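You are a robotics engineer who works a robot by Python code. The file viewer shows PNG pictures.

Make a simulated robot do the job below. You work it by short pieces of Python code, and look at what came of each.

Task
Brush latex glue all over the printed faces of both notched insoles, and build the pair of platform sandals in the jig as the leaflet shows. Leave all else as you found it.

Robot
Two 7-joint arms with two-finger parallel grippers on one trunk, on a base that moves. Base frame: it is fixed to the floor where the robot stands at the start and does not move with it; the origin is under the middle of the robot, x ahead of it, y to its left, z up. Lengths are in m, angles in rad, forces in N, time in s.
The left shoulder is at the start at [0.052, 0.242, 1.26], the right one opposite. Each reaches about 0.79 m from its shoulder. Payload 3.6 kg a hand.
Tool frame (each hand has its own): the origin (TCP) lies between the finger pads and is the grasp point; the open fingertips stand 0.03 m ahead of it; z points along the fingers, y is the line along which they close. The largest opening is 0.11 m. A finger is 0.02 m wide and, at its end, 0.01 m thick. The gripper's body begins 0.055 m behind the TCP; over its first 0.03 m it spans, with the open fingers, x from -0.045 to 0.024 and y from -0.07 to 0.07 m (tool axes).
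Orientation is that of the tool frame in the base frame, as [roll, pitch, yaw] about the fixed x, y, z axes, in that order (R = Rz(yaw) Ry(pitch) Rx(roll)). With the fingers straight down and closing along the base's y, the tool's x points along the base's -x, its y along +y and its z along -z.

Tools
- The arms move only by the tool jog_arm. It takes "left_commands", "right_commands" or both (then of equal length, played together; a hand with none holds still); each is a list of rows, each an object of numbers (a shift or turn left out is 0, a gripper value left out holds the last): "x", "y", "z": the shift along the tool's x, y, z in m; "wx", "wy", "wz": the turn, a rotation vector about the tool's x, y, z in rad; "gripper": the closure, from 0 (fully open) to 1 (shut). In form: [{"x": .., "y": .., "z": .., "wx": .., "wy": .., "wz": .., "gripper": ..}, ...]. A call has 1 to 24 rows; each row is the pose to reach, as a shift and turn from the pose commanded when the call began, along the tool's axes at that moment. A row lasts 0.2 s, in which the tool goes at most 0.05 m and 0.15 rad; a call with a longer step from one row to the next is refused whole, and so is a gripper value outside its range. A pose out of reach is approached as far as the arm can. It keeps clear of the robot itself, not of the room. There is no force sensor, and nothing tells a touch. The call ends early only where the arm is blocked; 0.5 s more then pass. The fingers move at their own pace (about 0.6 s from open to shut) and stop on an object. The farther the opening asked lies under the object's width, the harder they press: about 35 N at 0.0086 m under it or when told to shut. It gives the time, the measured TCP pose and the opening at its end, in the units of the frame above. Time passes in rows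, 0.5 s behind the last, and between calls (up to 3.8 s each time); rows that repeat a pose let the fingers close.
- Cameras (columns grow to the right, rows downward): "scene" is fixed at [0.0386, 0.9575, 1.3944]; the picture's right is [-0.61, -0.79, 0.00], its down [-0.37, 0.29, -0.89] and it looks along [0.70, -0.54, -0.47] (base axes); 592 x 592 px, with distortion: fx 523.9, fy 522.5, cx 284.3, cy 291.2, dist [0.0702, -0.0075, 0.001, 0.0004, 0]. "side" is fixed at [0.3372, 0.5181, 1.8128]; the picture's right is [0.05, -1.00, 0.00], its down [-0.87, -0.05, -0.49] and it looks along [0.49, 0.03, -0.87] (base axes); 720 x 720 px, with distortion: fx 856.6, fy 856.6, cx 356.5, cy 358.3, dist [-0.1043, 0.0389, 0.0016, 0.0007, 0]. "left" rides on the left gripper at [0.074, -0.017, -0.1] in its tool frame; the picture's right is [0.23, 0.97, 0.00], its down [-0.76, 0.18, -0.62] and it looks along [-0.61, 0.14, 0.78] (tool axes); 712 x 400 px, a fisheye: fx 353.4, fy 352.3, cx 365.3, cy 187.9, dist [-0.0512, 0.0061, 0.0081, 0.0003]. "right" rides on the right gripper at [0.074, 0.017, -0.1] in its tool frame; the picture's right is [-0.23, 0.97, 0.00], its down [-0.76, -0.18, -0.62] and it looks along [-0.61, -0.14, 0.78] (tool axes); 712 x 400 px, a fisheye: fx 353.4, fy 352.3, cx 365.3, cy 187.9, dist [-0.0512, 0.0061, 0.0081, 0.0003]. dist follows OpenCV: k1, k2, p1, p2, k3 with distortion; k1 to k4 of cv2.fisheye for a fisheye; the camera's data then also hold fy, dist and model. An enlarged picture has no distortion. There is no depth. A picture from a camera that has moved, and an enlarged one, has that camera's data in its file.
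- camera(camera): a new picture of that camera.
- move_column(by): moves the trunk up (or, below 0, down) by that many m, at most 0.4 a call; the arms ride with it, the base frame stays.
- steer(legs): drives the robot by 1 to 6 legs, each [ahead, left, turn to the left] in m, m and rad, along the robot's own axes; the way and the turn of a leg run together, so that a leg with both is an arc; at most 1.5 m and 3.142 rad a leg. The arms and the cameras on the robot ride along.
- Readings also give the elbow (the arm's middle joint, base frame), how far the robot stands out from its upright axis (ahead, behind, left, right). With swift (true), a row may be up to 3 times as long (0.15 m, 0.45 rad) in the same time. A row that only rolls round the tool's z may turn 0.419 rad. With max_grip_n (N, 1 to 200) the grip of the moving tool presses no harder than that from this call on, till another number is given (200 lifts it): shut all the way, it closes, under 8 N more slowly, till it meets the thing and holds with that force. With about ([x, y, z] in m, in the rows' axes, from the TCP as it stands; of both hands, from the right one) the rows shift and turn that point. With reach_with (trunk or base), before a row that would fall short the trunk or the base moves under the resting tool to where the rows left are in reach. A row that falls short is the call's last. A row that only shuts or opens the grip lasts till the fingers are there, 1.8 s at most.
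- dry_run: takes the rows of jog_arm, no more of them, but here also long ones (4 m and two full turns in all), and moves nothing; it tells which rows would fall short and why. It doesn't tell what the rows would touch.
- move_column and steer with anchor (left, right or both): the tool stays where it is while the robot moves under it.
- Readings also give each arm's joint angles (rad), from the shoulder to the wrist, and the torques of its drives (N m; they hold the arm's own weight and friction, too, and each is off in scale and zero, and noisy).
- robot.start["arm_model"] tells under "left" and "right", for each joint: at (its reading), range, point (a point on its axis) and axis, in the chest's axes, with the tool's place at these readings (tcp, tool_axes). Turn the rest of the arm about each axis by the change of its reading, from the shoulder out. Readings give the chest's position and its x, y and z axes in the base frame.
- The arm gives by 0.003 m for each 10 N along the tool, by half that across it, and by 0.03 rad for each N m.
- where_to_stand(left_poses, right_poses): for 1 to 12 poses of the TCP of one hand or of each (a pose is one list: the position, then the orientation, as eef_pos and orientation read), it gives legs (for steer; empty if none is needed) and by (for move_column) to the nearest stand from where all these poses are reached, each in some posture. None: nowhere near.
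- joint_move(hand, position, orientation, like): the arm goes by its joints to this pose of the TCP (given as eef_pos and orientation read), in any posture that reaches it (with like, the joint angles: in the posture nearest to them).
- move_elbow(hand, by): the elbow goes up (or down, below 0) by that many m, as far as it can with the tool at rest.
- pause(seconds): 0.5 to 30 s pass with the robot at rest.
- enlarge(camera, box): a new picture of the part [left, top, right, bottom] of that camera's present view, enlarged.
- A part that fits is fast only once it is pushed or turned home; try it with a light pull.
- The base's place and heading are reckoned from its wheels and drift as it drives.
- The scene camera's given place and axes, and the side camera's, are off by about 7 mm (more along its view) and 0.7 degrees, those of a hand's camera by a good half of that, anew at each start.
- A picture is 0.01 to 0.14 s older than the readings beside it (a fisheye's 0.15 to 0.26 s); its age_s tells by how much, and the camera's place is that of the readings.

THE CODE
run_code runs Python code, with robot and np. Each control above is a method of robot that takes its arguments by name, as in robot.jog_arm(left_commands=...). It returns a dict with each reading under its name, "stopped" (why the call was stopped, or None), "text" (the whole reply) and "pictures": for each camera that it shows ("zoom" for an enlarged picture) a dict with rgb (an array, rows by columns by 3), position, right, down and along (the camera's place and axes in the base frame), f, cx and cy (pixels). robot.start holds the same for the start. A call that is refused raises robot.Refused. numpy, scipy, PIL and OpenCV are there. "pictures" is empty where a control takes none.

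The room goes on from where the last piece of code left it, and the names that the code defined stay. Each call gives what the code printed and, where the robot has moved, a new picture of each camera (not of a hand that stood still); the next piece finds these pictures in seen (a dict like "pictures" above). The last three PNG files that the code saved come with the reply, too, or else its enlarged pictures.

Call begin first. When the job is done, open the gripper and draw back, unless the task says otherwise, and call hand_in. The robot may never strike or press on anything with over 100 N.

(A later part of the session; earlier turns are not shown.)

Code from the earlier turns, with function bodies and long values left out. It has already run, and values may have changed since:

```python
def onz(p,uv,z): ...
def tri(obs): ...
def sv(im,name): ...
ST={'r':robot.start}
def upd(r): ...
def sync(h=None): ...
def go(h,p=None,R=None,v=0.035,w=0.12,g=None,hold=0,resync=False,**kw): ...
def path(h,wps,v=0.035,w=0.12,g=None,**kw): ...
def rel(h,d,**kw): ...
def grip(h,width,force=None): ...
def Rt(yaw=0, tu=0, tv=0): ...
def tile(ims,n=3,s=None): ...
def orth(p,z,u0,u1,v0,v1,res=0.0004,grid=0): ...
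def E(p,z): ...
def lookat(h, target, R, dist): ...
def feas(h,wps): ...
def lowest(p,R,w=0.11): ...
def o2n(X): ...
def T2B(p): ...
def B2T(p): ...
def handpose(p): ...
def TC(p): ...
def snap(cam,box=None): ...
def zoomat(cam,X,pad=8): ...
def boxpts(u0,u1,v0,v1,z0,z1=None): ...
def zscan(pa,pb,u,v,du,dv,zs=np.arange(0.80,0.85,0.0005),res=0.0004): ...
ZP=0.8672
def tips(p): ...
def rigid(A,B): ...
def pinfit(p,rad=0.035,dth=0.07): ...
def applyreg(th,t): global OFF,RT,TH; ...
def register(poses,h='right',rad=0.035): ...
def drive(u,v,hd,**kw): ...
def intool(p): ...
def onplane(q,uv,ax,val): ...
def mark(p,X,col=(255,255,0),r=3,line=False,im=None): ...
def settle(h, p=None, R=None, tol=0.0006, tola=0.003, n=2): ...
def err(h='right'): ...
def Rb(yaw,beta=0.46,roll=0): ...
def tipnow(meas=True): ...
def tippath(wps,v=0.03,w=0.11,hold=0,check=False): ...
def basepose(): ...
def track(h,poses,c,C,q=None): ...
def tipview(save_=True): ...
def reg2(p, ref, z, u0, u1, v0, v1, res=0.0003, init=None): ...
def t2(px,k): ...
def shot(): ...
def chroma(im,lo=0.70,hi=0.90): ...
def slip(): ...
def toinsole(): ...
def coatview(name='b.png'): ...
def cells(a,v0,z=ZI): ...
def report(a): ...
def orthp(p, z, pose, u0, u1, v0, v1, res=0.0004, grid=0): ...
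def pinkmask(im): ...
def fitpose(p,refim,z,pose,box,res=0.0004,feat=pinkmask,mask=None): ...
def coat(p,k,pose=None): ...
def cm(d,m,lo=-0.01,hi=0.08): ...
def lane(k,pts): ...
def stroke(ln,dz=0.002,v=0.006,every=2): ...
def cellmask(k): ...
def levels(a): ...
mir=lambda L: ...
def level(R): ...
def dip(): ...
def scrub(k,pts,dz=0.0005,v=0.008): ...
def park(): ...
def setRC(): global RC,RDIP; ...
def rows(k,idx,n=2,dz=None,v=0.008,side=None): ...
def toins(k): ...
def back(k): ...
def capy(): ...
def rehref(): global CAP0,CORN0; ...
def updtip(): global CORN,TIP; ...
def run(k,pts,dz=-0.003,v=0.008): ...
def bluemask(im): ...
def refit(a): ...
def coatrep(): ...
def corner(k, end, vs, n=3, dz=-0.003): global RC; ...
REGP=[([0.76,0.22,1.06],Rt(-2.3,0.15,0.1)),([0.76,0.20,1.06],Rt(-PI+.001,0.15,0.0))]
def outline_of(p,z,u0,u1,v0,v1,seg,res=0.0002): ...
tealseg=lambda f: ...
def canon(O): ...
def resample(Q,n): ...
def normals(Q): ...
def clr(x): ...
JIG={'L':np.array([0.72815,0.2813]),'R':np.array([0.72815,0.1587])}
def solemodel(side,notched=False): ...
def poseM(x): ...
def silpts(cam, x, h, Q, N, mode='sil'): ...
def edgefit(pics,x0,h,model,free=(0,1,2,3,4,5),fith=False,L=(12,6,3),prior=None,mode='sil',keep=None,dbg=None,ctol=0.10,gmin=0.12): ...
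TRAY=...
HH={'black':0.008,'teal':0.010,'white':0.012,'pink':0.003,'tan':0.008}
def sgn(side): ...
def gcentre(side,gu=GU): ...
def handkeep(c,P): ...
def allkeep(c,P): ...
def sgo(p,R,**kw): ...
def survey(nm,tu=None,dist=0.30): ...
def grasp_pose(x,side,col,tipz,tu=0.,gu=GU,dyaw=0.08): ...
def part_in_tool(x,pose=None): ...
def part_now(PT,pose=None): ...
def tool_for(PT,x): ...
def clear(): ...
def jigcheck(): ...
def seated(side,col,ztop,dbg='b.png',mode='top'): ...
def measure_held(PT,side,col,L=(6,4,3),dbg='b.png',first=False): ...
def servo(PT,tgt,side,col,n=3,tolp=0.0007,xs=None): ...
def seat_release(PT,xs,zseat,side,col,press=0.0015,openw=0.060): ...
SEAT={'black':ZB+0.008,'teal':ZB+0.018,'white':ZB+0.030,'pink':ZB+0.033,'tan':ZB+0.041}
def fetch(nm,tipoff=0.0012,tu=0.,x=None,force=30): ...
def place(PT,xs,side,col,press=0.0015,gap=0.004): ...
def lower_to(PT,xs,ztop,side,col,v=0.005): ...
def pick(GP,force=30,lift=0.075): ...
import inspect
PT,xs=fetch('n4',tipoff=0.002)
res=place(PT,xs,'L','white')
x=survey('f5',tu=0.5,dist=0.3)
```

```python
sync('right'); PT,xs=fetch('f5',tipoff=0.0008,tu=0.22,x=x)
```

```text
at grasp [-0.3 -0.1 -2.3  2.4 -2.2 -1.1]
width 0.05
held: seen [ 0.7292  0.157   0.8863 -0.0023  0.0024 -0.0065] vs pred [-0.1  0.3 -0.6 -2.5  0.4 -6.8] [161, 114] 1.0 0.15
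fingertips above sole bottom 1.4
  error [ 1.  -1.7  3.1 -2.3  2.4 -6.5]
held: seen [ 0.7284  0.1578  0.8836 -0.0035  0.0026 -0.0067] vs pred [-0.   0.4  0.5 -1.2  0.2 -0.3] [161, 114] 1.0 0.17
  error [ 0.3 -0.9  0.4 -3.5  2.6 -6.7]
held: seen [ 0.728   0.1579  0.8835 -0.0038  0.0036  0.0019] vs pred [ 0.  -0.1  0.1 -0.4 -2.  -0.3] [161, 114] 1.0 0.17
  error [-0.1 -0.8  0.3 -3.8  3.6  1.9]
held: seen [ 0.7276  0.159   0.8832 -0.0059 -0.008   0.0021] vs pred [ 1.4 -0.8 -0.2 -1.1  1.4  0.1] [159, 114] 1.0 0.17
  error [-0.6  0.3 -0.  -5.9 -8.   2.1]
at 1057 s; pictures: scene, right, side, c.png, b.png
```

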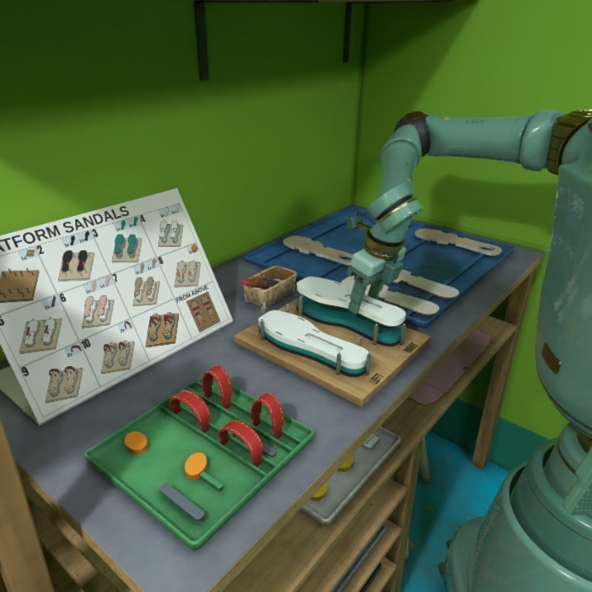

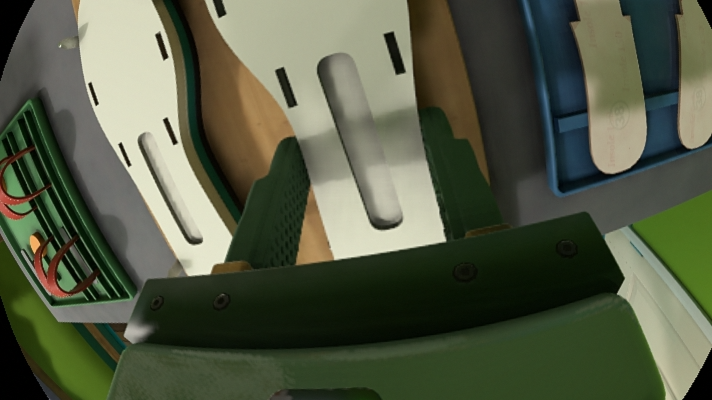

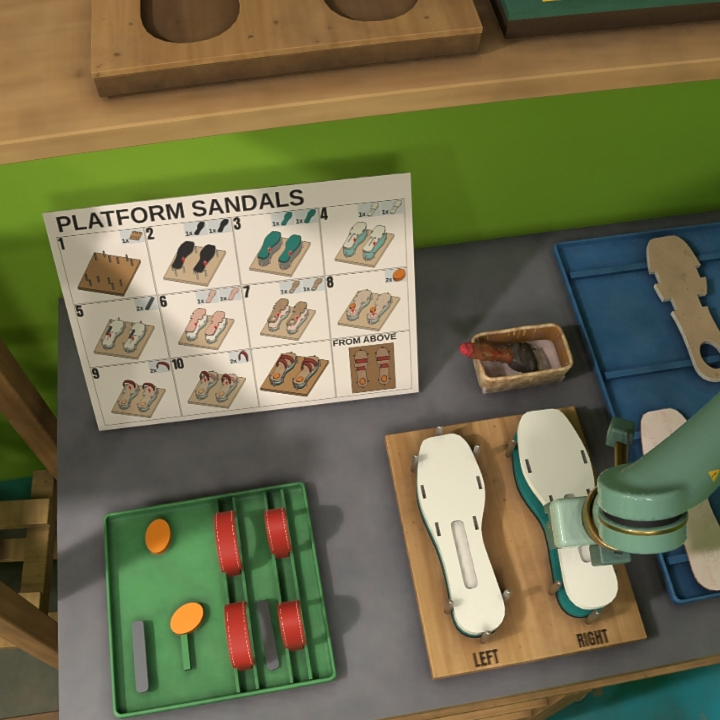

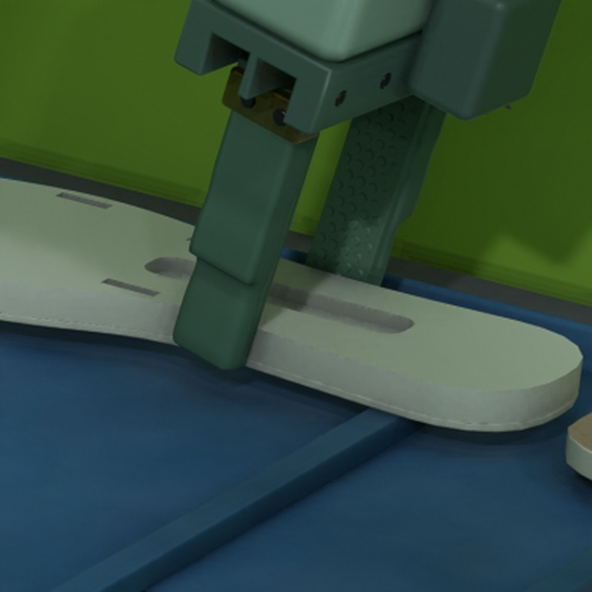

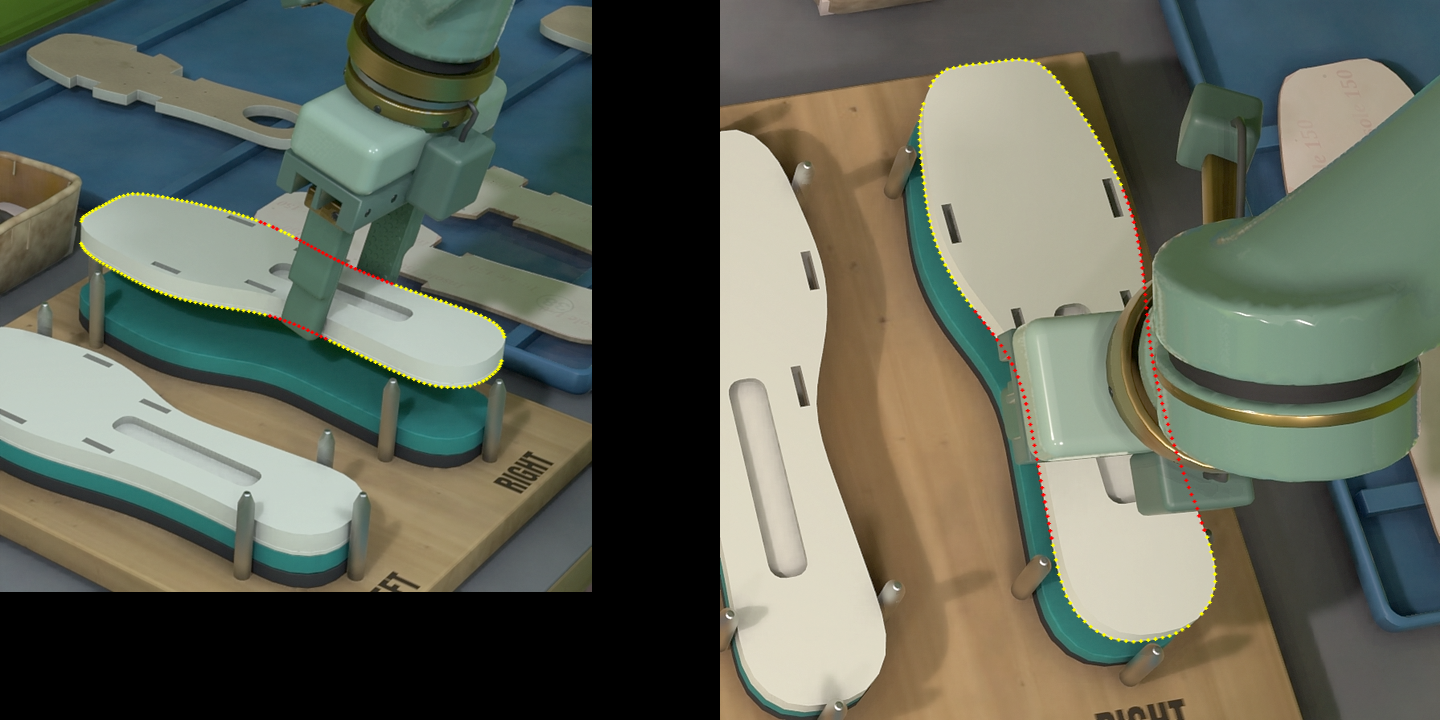

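```python
res=place(PT,xs,'R','white')
sync('right')
print(res)
WR=res.copy()
WL=seated('L','white',SEAT['white'],dbg='a.png')
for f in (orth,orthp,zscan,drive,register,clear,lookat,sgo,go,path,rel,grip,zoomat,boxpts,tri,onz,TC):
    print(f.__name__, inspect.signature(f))
```

```text
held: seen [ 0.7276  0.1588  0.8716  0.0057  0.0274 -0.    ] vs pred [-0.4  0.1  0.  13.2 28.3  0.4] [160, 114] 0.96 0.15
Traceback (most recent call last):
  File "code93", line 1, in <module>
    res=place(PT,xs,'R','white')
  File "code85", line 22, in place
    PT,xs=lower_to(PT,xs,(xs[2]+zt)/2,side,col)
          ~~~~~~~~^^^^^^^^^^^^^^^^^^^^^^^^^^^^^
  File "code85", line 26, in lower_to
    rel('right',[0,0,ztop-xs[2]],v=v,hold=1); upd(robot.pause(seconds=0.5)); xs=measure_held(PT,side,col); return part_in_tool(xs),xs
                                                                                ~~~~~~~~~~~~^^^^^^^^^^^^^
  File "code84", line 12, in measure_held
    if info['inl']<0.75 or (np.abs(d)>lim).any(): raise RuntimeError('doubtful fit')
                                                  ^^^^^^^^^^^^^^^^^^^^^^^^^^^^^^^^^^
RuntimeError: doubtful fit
at 1059 s; pictures: scene, right, side, b.png
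```

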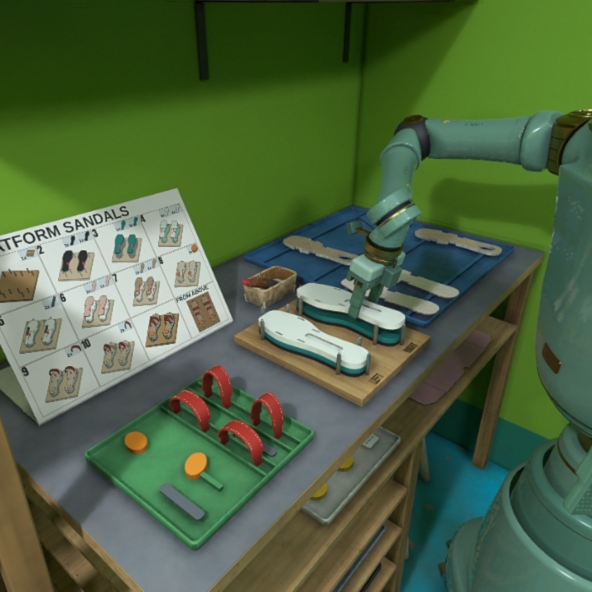

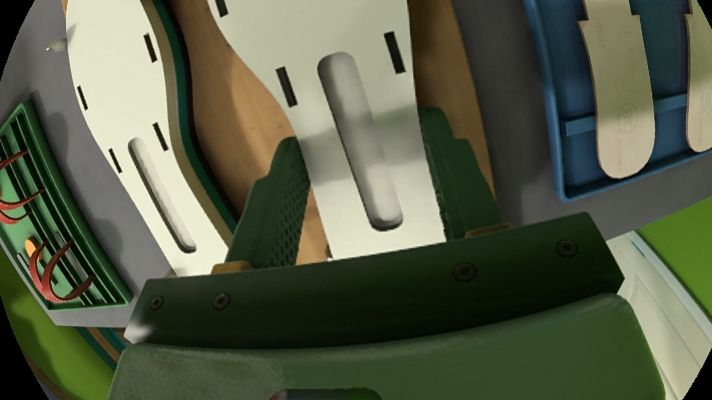

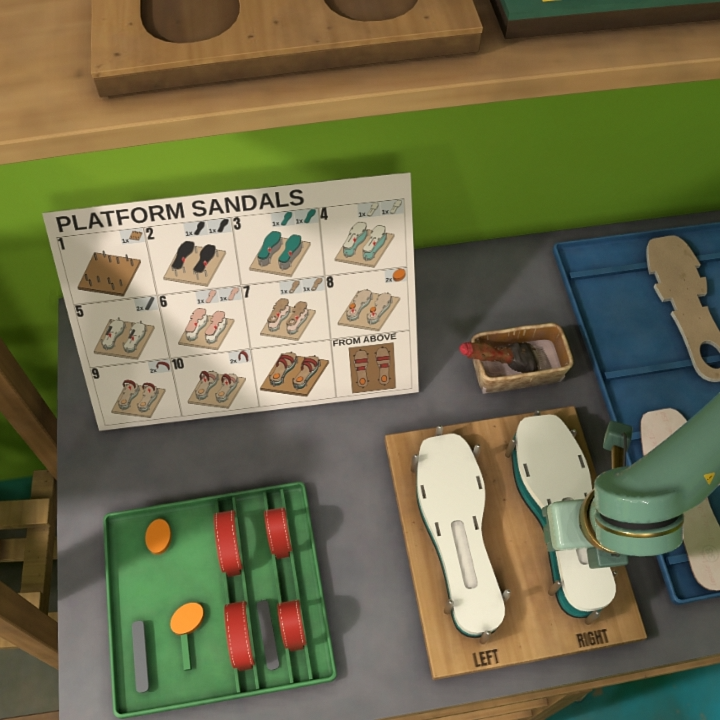

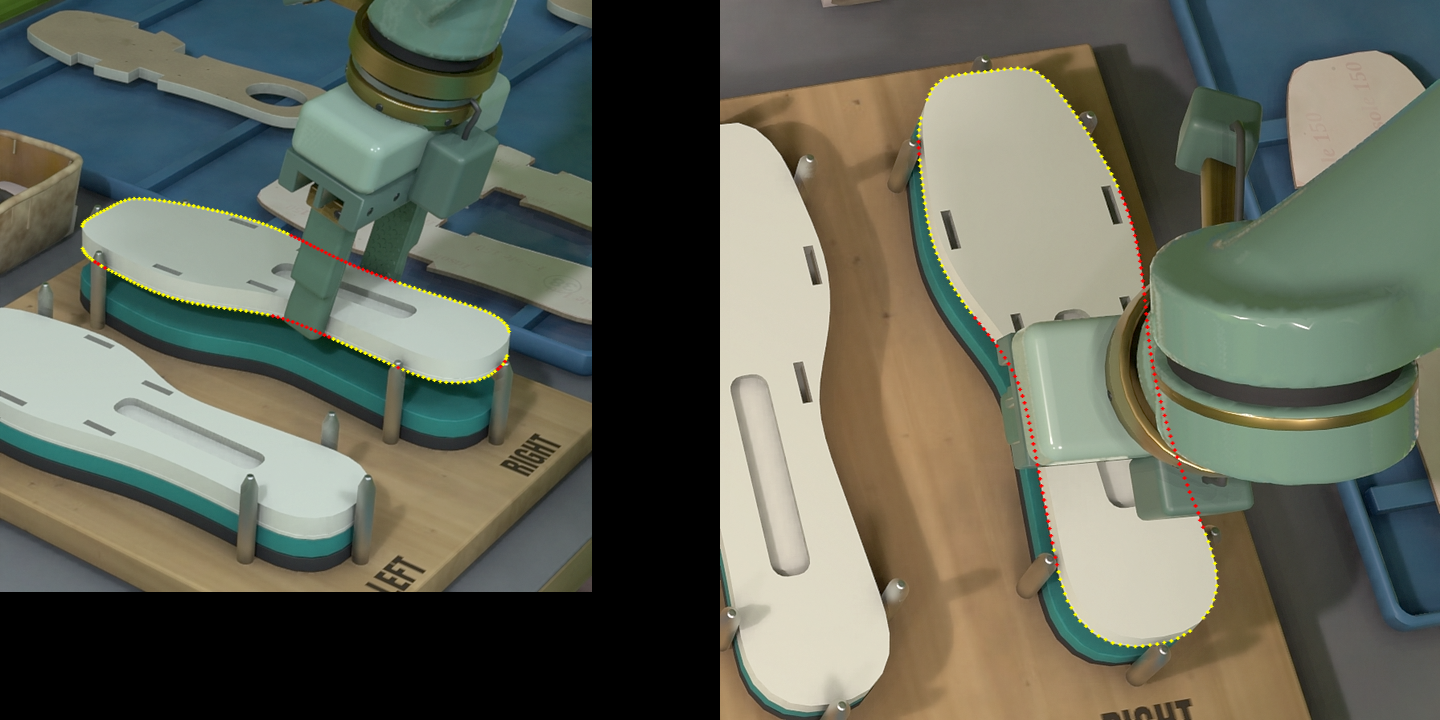

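```python
print(err(),np.round(ST['r']['right_joint torques'],2))
BX=boxpts(0.595,0.66,0.12,0.20,0.84,0.88)
a=zoomat('scene',BX); b=zoomat('side',BX); sv(tile([a['rgb'],b['rgb']],2),'a.png')
xs=np.array([0.7276,0.1588,0.8716,0.0057,0.0274,0.]); PT=part_in_tool(xs)
rel('right',[0.0012,0,0.001],v=0.002,hold=1); upd(robot.pause(seconds=0.5))
try: xs=measure_held(PT,'R','white',first=True)
except Exception as e: print(e)
print(err())
```

```text
[-0.3 -2.5 -2.5 -6.   5.1 -2.2] [11.09 -0.69  5.13  1.23 -0.29 -0.28 -0.03]
held: seen [0.7278 0.1587 0.8715 0.0028 0.0261 0.0009] vs pred [-0.  -0.1 -0.1 -0.7  1.5 -0.6] [160, 113] 0.96 0.15
[-1.3 -2.5 -3.6 -8.2  2.3 -0.6]
at 1060 s; pictures: scene, side, a.png, b.png
```

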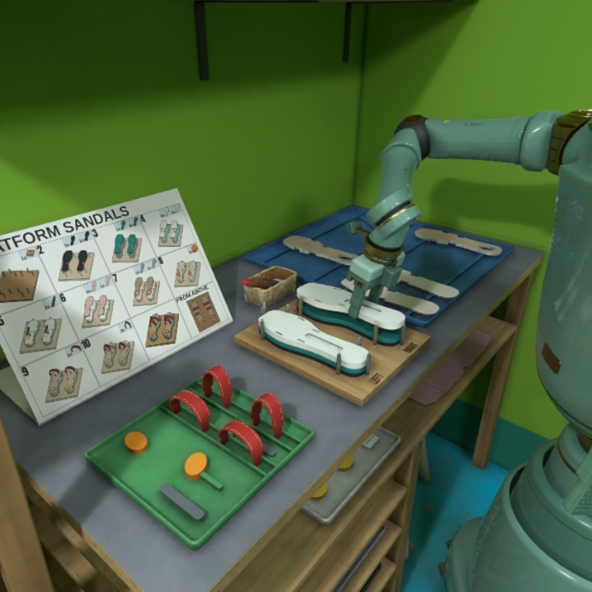

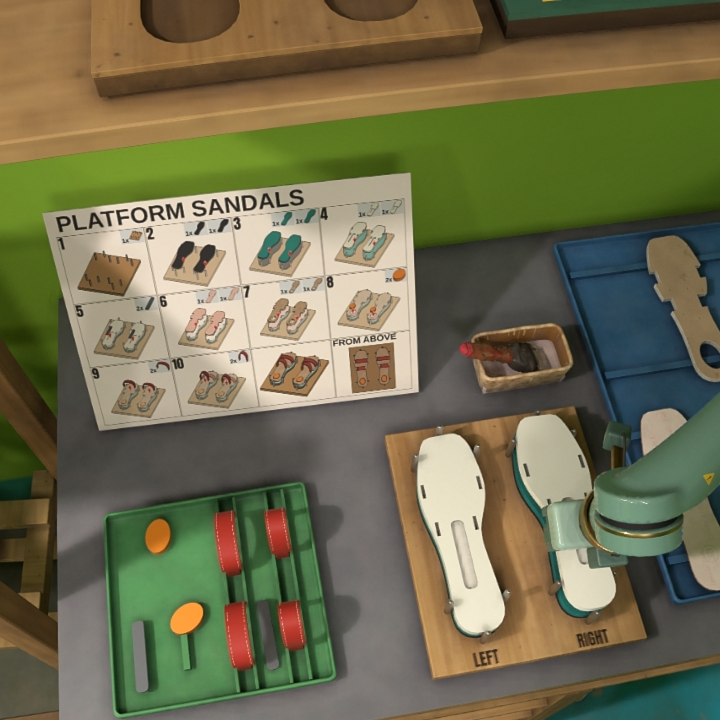

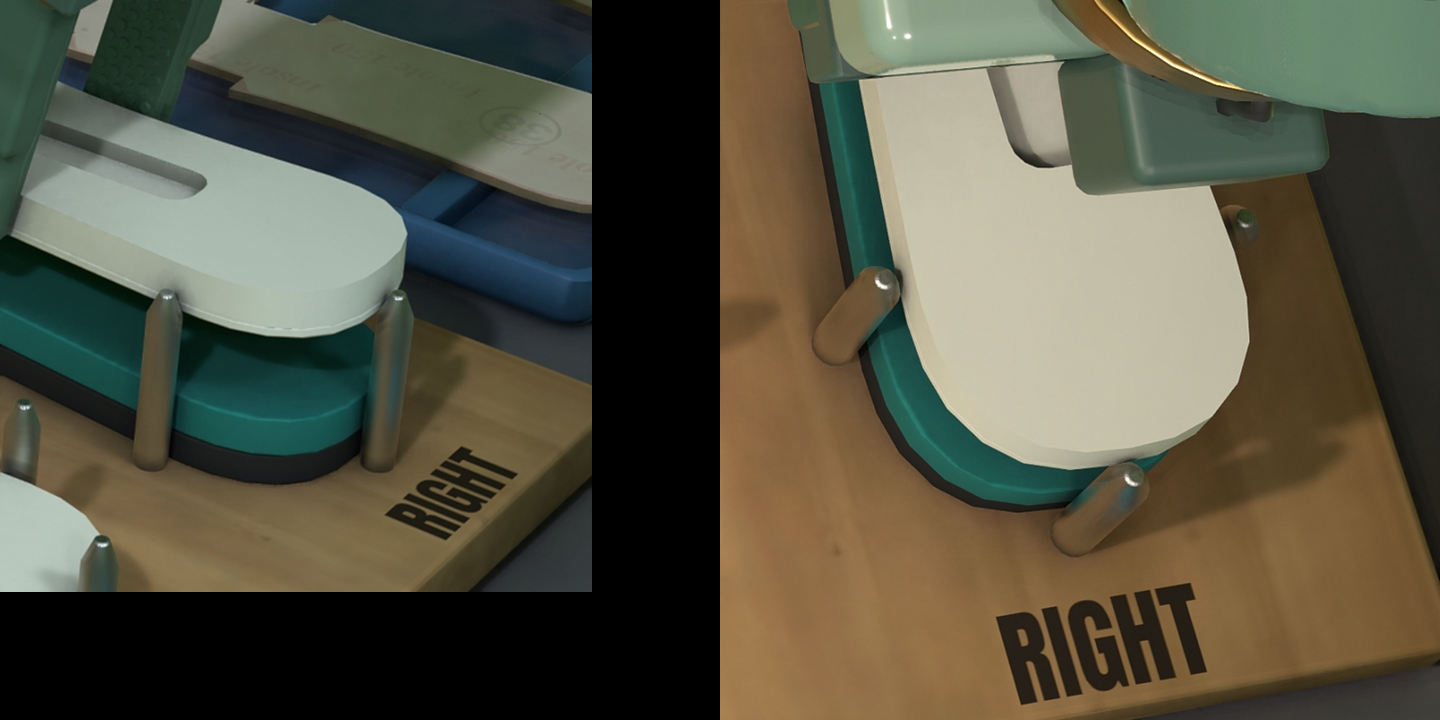

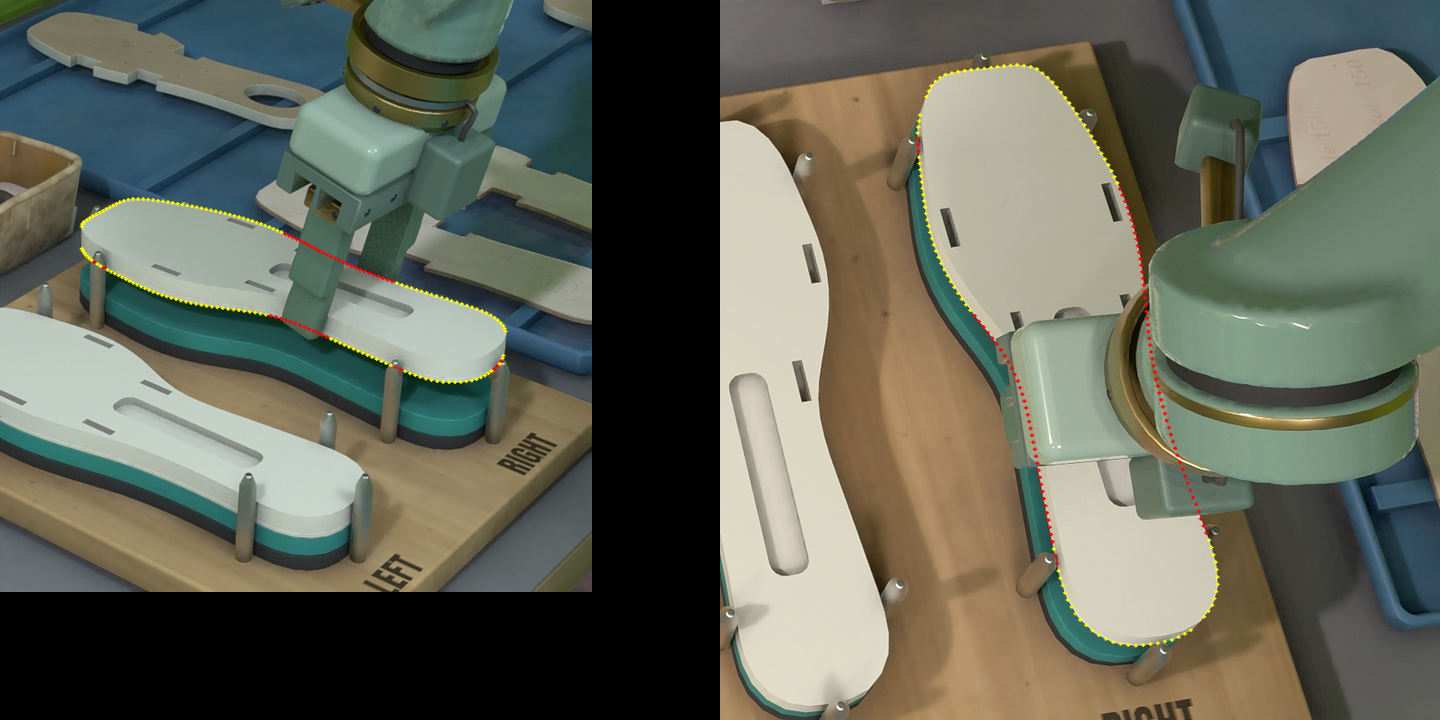

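```python
PT=part_in_tool(xs)
rel('right',[0,0,0.014],v=0.004,hold=1); upd(robot.pause(seconds=0.5)); print(err())
xs=measure_held(PT,'R','white',first=True)
PT,xs=servo(PT,np.r_[JIG['R']+[0.0003,0],ZP+0.002+HH['white'],0,0,0],'R','white',xs=xs,n=4)
print(err())
for k in range(3):
    rel('right',[0,0,-0.005],v=0.002,hold=1); upd(robot.pause(seconds=0.5)); xs=measure_held(PT,'R','white'); PT=part_in_tool(xs); print(err())
    PT,xs=servo(PT,np.r_[JIG['R'],xs[2],0,0,0],'R','white',xs=xs,n=1,tolp=0.0009)
```

```text
[-0.8 -0.9 -2.1 -5.3 -1.  -0.9]
held: seen [0.7286 0.1602 0.8855 0.0055 0.0207 0.0017] vs pred [ 0.3 -0.2 -1.6 -0.3 -2.1  0.9] [162, 114] 1.0 0.15
  error [ 0.2  1.5  4.3  5.5 20.7  1.7]
held: seen [0.7293 0.1585 0.8815 0.0031 0.0098 0.0017] vs pred [-0.5  0.7  0.1 -1.3  2.   0. ] [160, 116] 1.0 0.16
  error [ 0.8 -0.2  0.3  3.1  9.8  1.7]
held: seen [0.728  0.1589 0.8811 0.0084 0.0038 0.0017] vs pred [-0.4 -1.4  1.  -0.2 -0.5 -1.5] [161, 115] 1.0 0.17
  error [-0.5  0.2 -0.1  8.4  3.8  1.7]
[ 0.4 -0.7 -2.9  2.5  2.   3.1]
held: seen [0.7282 0.1588 0.8752 0.008  0.004  0.0015] vs pred [ 1.5 -0.3  0.2 -0.3  0.1 -0.2] [160, 116] 0.99 0.15
[-0.9 -0.5 -4.   2.5  2.   3.1]
  error [0.  0.1 0.  8.  4.  1.5]
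held: seen [0.7291 0.1584 0.8709 0.0077 0.0039 0.0016] vs pred [-1.2  1.7 -1.8  1.7  1.8  1.5] [162, 116] 0.97 0.16
[ 1.2 -2.6 -1.6  0.4  0.2  1.6]
  error [ 0.9 -0.3  0.   7.7  3.9  1.6]
held: seen [ 0.729   0.1585  0.8707 -0.0014 -0.0009  0.0016] vs pred [-0.  -0.   0.1  0.2 -1.5 -0.7] [160, 114] 0.97 0.15
  error [ 0.8 -0.2 -0.2 -1.4 -0.9  1.6]
held: seen [ 0.7281  0.1585  0.8662 -0.      0.001   0.0019] vs pred [ 0.7 -0.4  0.7 -0.7  0.  -0.3] [155, 116] 0.96 0.14
[ 0.3 -2.3 -2.  -3.6  1.5  4.1]
  error [-0.1 -0.2  0.  -0.   1.   1.9]
at 1068 s; pictures: scene, right, side, b.png
```

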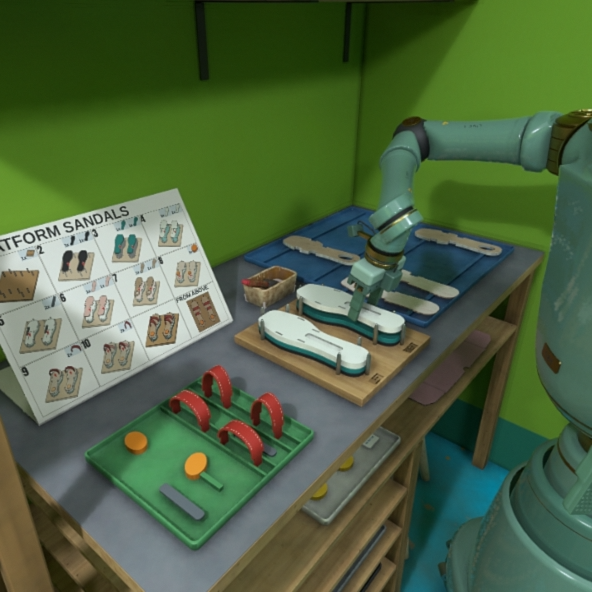

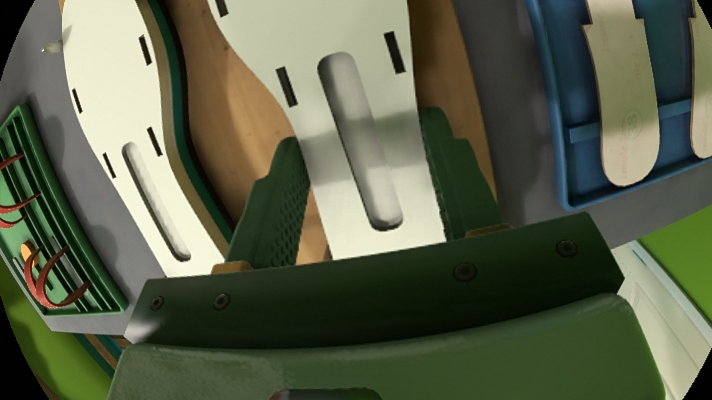

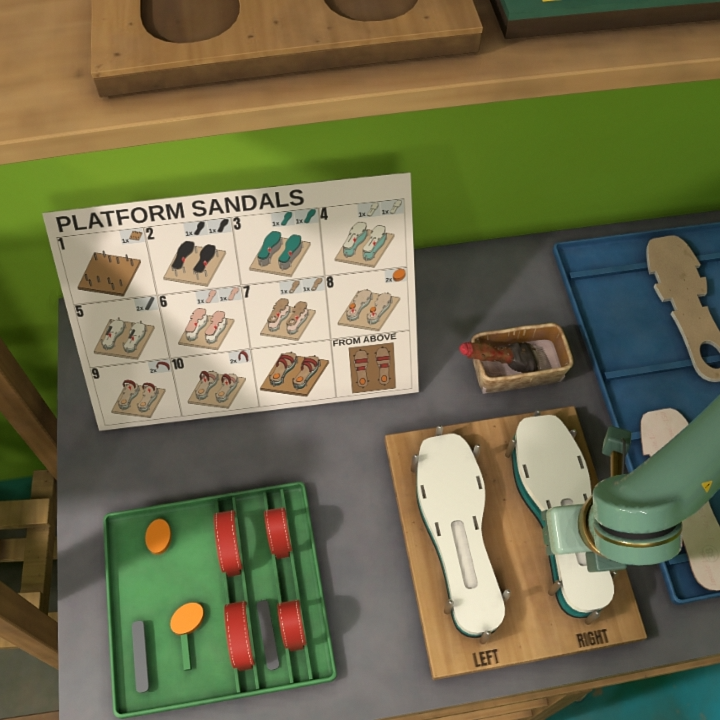

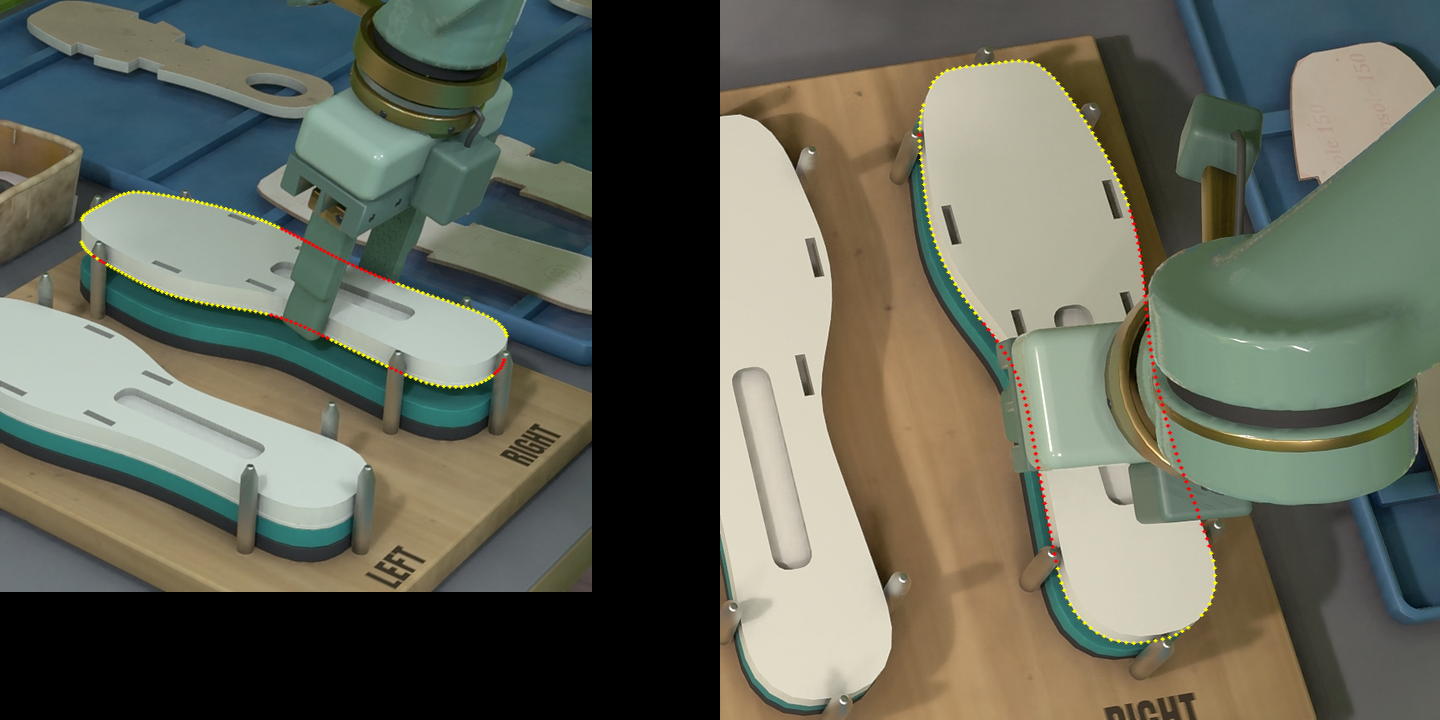

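```python
res=place(PT,xs,'R','white')
sync('right')
print(res)
WR=res.copy()
WL=seated('L','white',SEAT['white'],dbg='a.png')
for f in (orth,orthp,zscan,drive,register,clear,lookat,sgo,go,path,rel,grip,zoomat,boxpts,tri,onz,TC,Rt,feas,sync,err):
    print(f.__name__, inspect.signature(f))
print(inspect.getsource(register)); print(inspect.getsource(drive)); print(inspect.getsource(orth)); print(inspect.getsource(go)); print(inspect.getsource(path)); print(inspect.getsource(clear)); print(REGP)
```

```text
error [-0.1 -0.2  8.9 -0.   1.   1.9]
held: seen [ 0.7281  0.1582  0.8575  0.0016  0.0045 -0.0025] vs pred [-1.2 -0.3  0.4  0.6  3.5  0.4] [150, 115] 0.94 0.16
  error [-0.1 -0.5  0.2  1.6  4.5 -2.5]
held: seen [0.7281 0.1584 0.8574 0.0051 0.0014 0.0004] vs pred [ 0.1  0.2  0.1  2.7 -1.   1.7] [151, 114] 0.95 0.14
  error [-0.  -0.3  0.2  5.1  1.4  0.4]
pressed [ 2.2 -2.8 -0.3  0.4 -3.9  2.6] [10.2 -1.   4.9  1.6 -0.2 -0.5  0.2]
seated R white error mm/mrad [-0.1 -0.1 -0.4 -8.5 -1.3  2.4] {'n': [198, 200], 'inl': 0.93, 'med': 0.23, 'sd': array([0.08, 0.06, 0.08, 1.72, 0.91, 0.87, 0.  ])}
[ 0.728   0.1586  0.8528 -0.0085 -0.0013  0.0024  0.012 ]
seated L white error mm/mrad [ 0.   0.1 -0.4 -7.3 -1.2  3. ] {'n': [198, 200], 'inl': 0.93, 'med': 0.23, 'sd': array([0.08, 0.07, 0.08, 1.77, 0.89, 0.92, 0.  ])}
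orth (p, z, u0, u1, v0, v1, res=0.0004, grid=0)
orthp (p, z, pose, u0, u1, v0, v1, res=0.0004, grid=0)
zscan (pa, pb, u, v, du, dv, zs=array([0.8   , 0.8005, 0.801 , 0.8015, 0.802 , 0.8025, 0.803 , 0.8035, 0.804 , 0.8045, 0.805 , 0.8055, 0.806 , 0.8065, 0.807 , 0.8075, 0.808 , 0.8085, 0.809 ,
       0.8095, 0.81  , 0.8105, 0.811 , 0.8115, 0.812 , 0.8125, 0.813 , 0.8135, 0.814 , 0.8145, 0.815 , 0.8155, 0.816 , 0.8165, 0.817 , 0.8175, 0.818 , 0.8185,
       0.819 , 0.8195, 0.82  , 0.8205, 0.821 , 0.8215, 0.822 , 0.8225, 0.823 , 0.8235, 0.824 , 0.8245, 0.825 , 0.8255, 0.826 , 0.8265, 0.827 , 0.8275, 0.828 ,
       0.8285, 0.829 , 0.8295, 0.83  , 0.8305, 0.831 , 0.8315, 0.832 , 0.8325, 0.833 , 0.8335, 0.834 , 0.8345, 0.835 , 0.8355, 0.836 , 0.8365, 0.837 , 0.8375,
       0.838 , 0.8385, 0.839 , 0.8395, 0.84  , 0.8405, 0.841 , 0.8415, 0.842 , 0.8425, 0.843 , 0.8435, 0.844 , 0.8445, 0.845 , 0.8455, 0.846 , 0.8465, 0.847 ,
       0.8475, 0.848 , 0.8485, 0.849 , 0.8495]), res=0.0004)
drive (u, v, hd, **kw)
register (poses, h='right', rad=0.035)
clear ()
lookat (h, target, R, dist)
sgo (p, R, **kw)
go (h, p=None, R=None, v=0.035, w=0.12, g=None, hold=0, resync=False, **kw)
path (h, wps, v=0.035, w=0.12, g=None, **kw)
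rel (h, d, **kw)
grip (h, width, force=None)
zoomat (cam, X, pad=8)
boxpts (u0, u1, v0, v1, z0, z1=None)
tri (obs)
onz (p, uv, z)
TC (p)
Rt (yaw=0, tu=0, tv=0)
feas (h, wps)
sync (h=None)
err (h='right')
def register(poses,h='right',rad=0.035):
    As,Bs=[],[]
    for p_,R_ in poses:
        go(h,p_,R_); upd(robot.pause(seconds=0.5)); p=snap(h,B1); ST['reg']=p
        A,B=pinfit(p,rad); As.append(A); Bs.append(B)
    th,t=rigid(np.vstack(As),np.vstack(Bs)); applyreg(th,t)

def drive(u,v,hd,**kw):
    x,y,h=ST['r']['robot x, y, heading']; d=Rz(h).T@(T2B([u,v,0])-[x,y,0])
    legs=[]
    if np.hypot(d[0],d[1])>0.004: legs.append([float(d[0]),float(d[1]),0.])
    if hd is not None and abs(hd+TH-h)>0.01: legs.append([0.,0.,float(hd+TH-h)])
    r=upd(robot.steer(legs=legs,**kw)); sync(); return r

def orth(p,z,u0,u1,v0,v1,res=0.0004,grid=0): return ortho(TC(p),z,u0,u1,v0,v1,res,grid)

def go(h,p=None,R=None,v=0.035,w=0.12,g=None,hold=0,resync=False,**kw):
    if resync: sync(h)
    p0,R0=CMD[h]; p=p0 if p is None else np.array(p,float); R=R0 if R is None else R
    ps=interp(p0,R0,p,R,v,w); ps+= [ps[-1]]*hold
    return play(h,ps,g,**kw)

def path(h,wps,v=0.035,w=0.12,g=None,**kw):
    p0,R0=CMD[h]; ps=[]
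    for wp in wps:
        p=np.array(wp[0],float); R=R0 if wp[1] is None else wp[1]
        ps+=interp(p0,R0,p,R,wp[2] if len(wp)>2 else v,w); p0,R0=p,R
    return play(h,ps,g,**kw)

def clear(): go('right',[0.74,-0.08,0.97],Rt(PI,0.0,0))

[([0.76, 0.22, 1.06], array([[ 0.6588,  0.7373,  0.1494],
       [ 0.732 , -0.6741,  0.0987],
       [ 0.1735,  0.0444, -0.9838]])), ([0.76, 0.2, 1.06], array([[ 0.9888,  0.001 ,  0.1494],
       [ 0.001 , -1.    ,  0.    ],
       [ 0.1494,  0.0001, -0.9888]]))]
at 1077 s; pictures: scene, right, side, b.png, a.png
```

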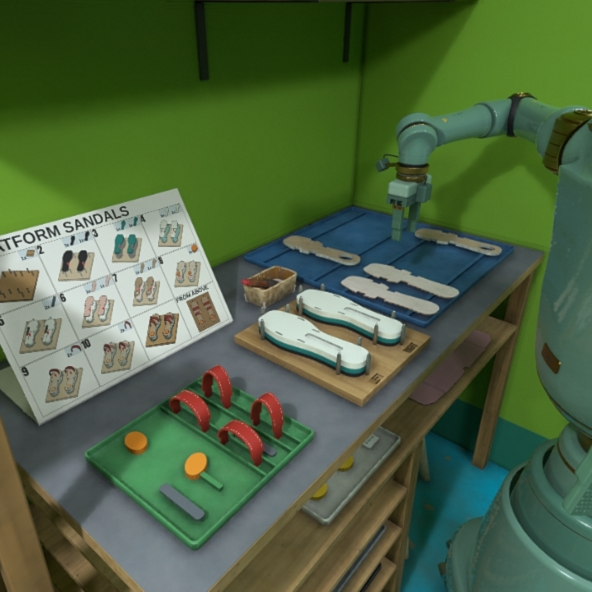

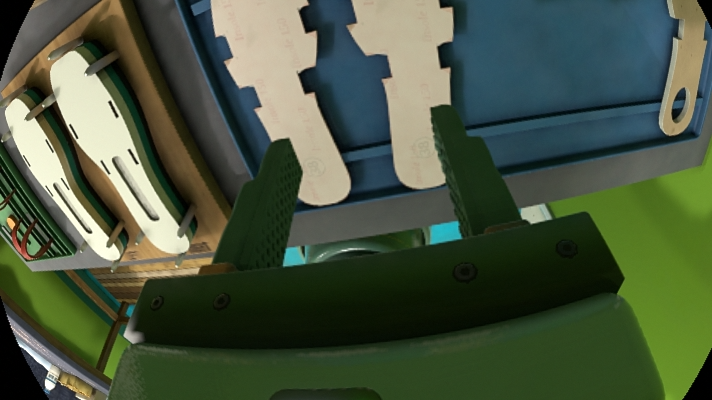

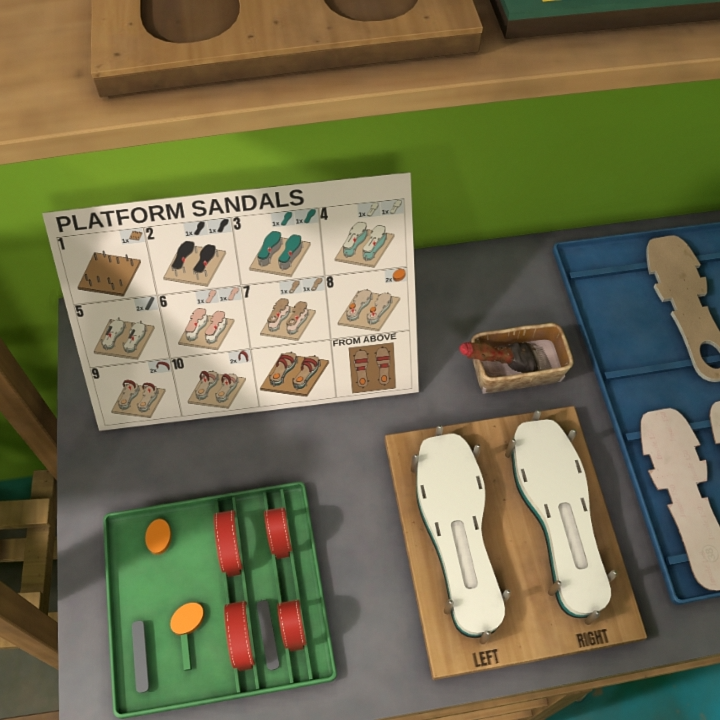

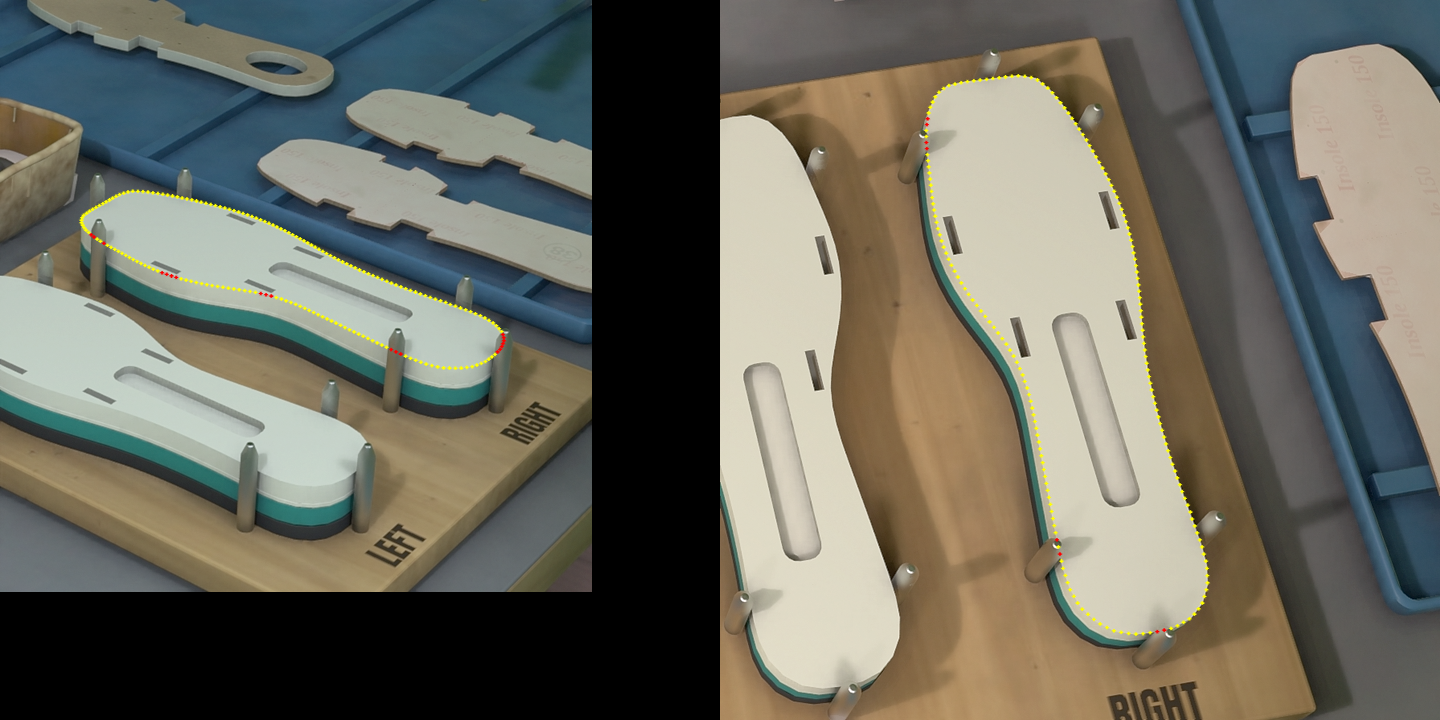

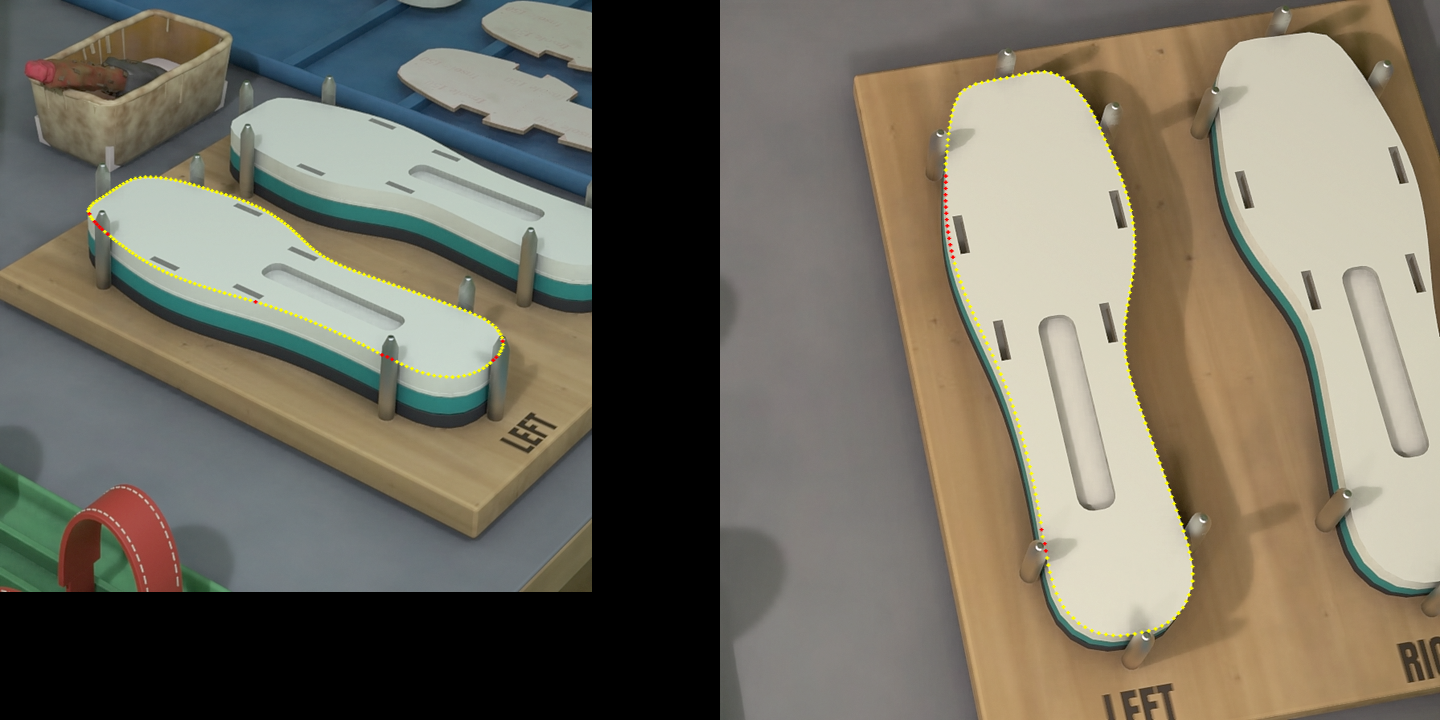

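```python
ZW=0.8528
WP={}
for s in 'LR':
    u0,v0=JIG[s]
    BX=boxpts(u0-0.08,u0+0.07,v0-0.045,v0+0.045,ZW)
    WP[s]=[zoomat('side',BX),zoomat('scene',BX)]
ims=[orth(WP[s][0],ZW,JIG[s][0]-0.08,JIG[s][0]+0.07,JIG[s][1]-0.045,JIG[s][1]+0.045,res=0.00016,grid=0.01) for s in 'LR']
sv(tile(ims,2),'a.png')
ims=[orth(WP[s][1],ZW,JIG[s][0]-0.08,JIG[s][0]+0.07,JIG[s][1]-0.045,JIG[s][1]+0.045,res=0.00016,grid=0.01) for s in 'LR']
sv(tile(ims,2),'b.png')
```

```text
at 1077 s; pictures: a.png, b.png
```

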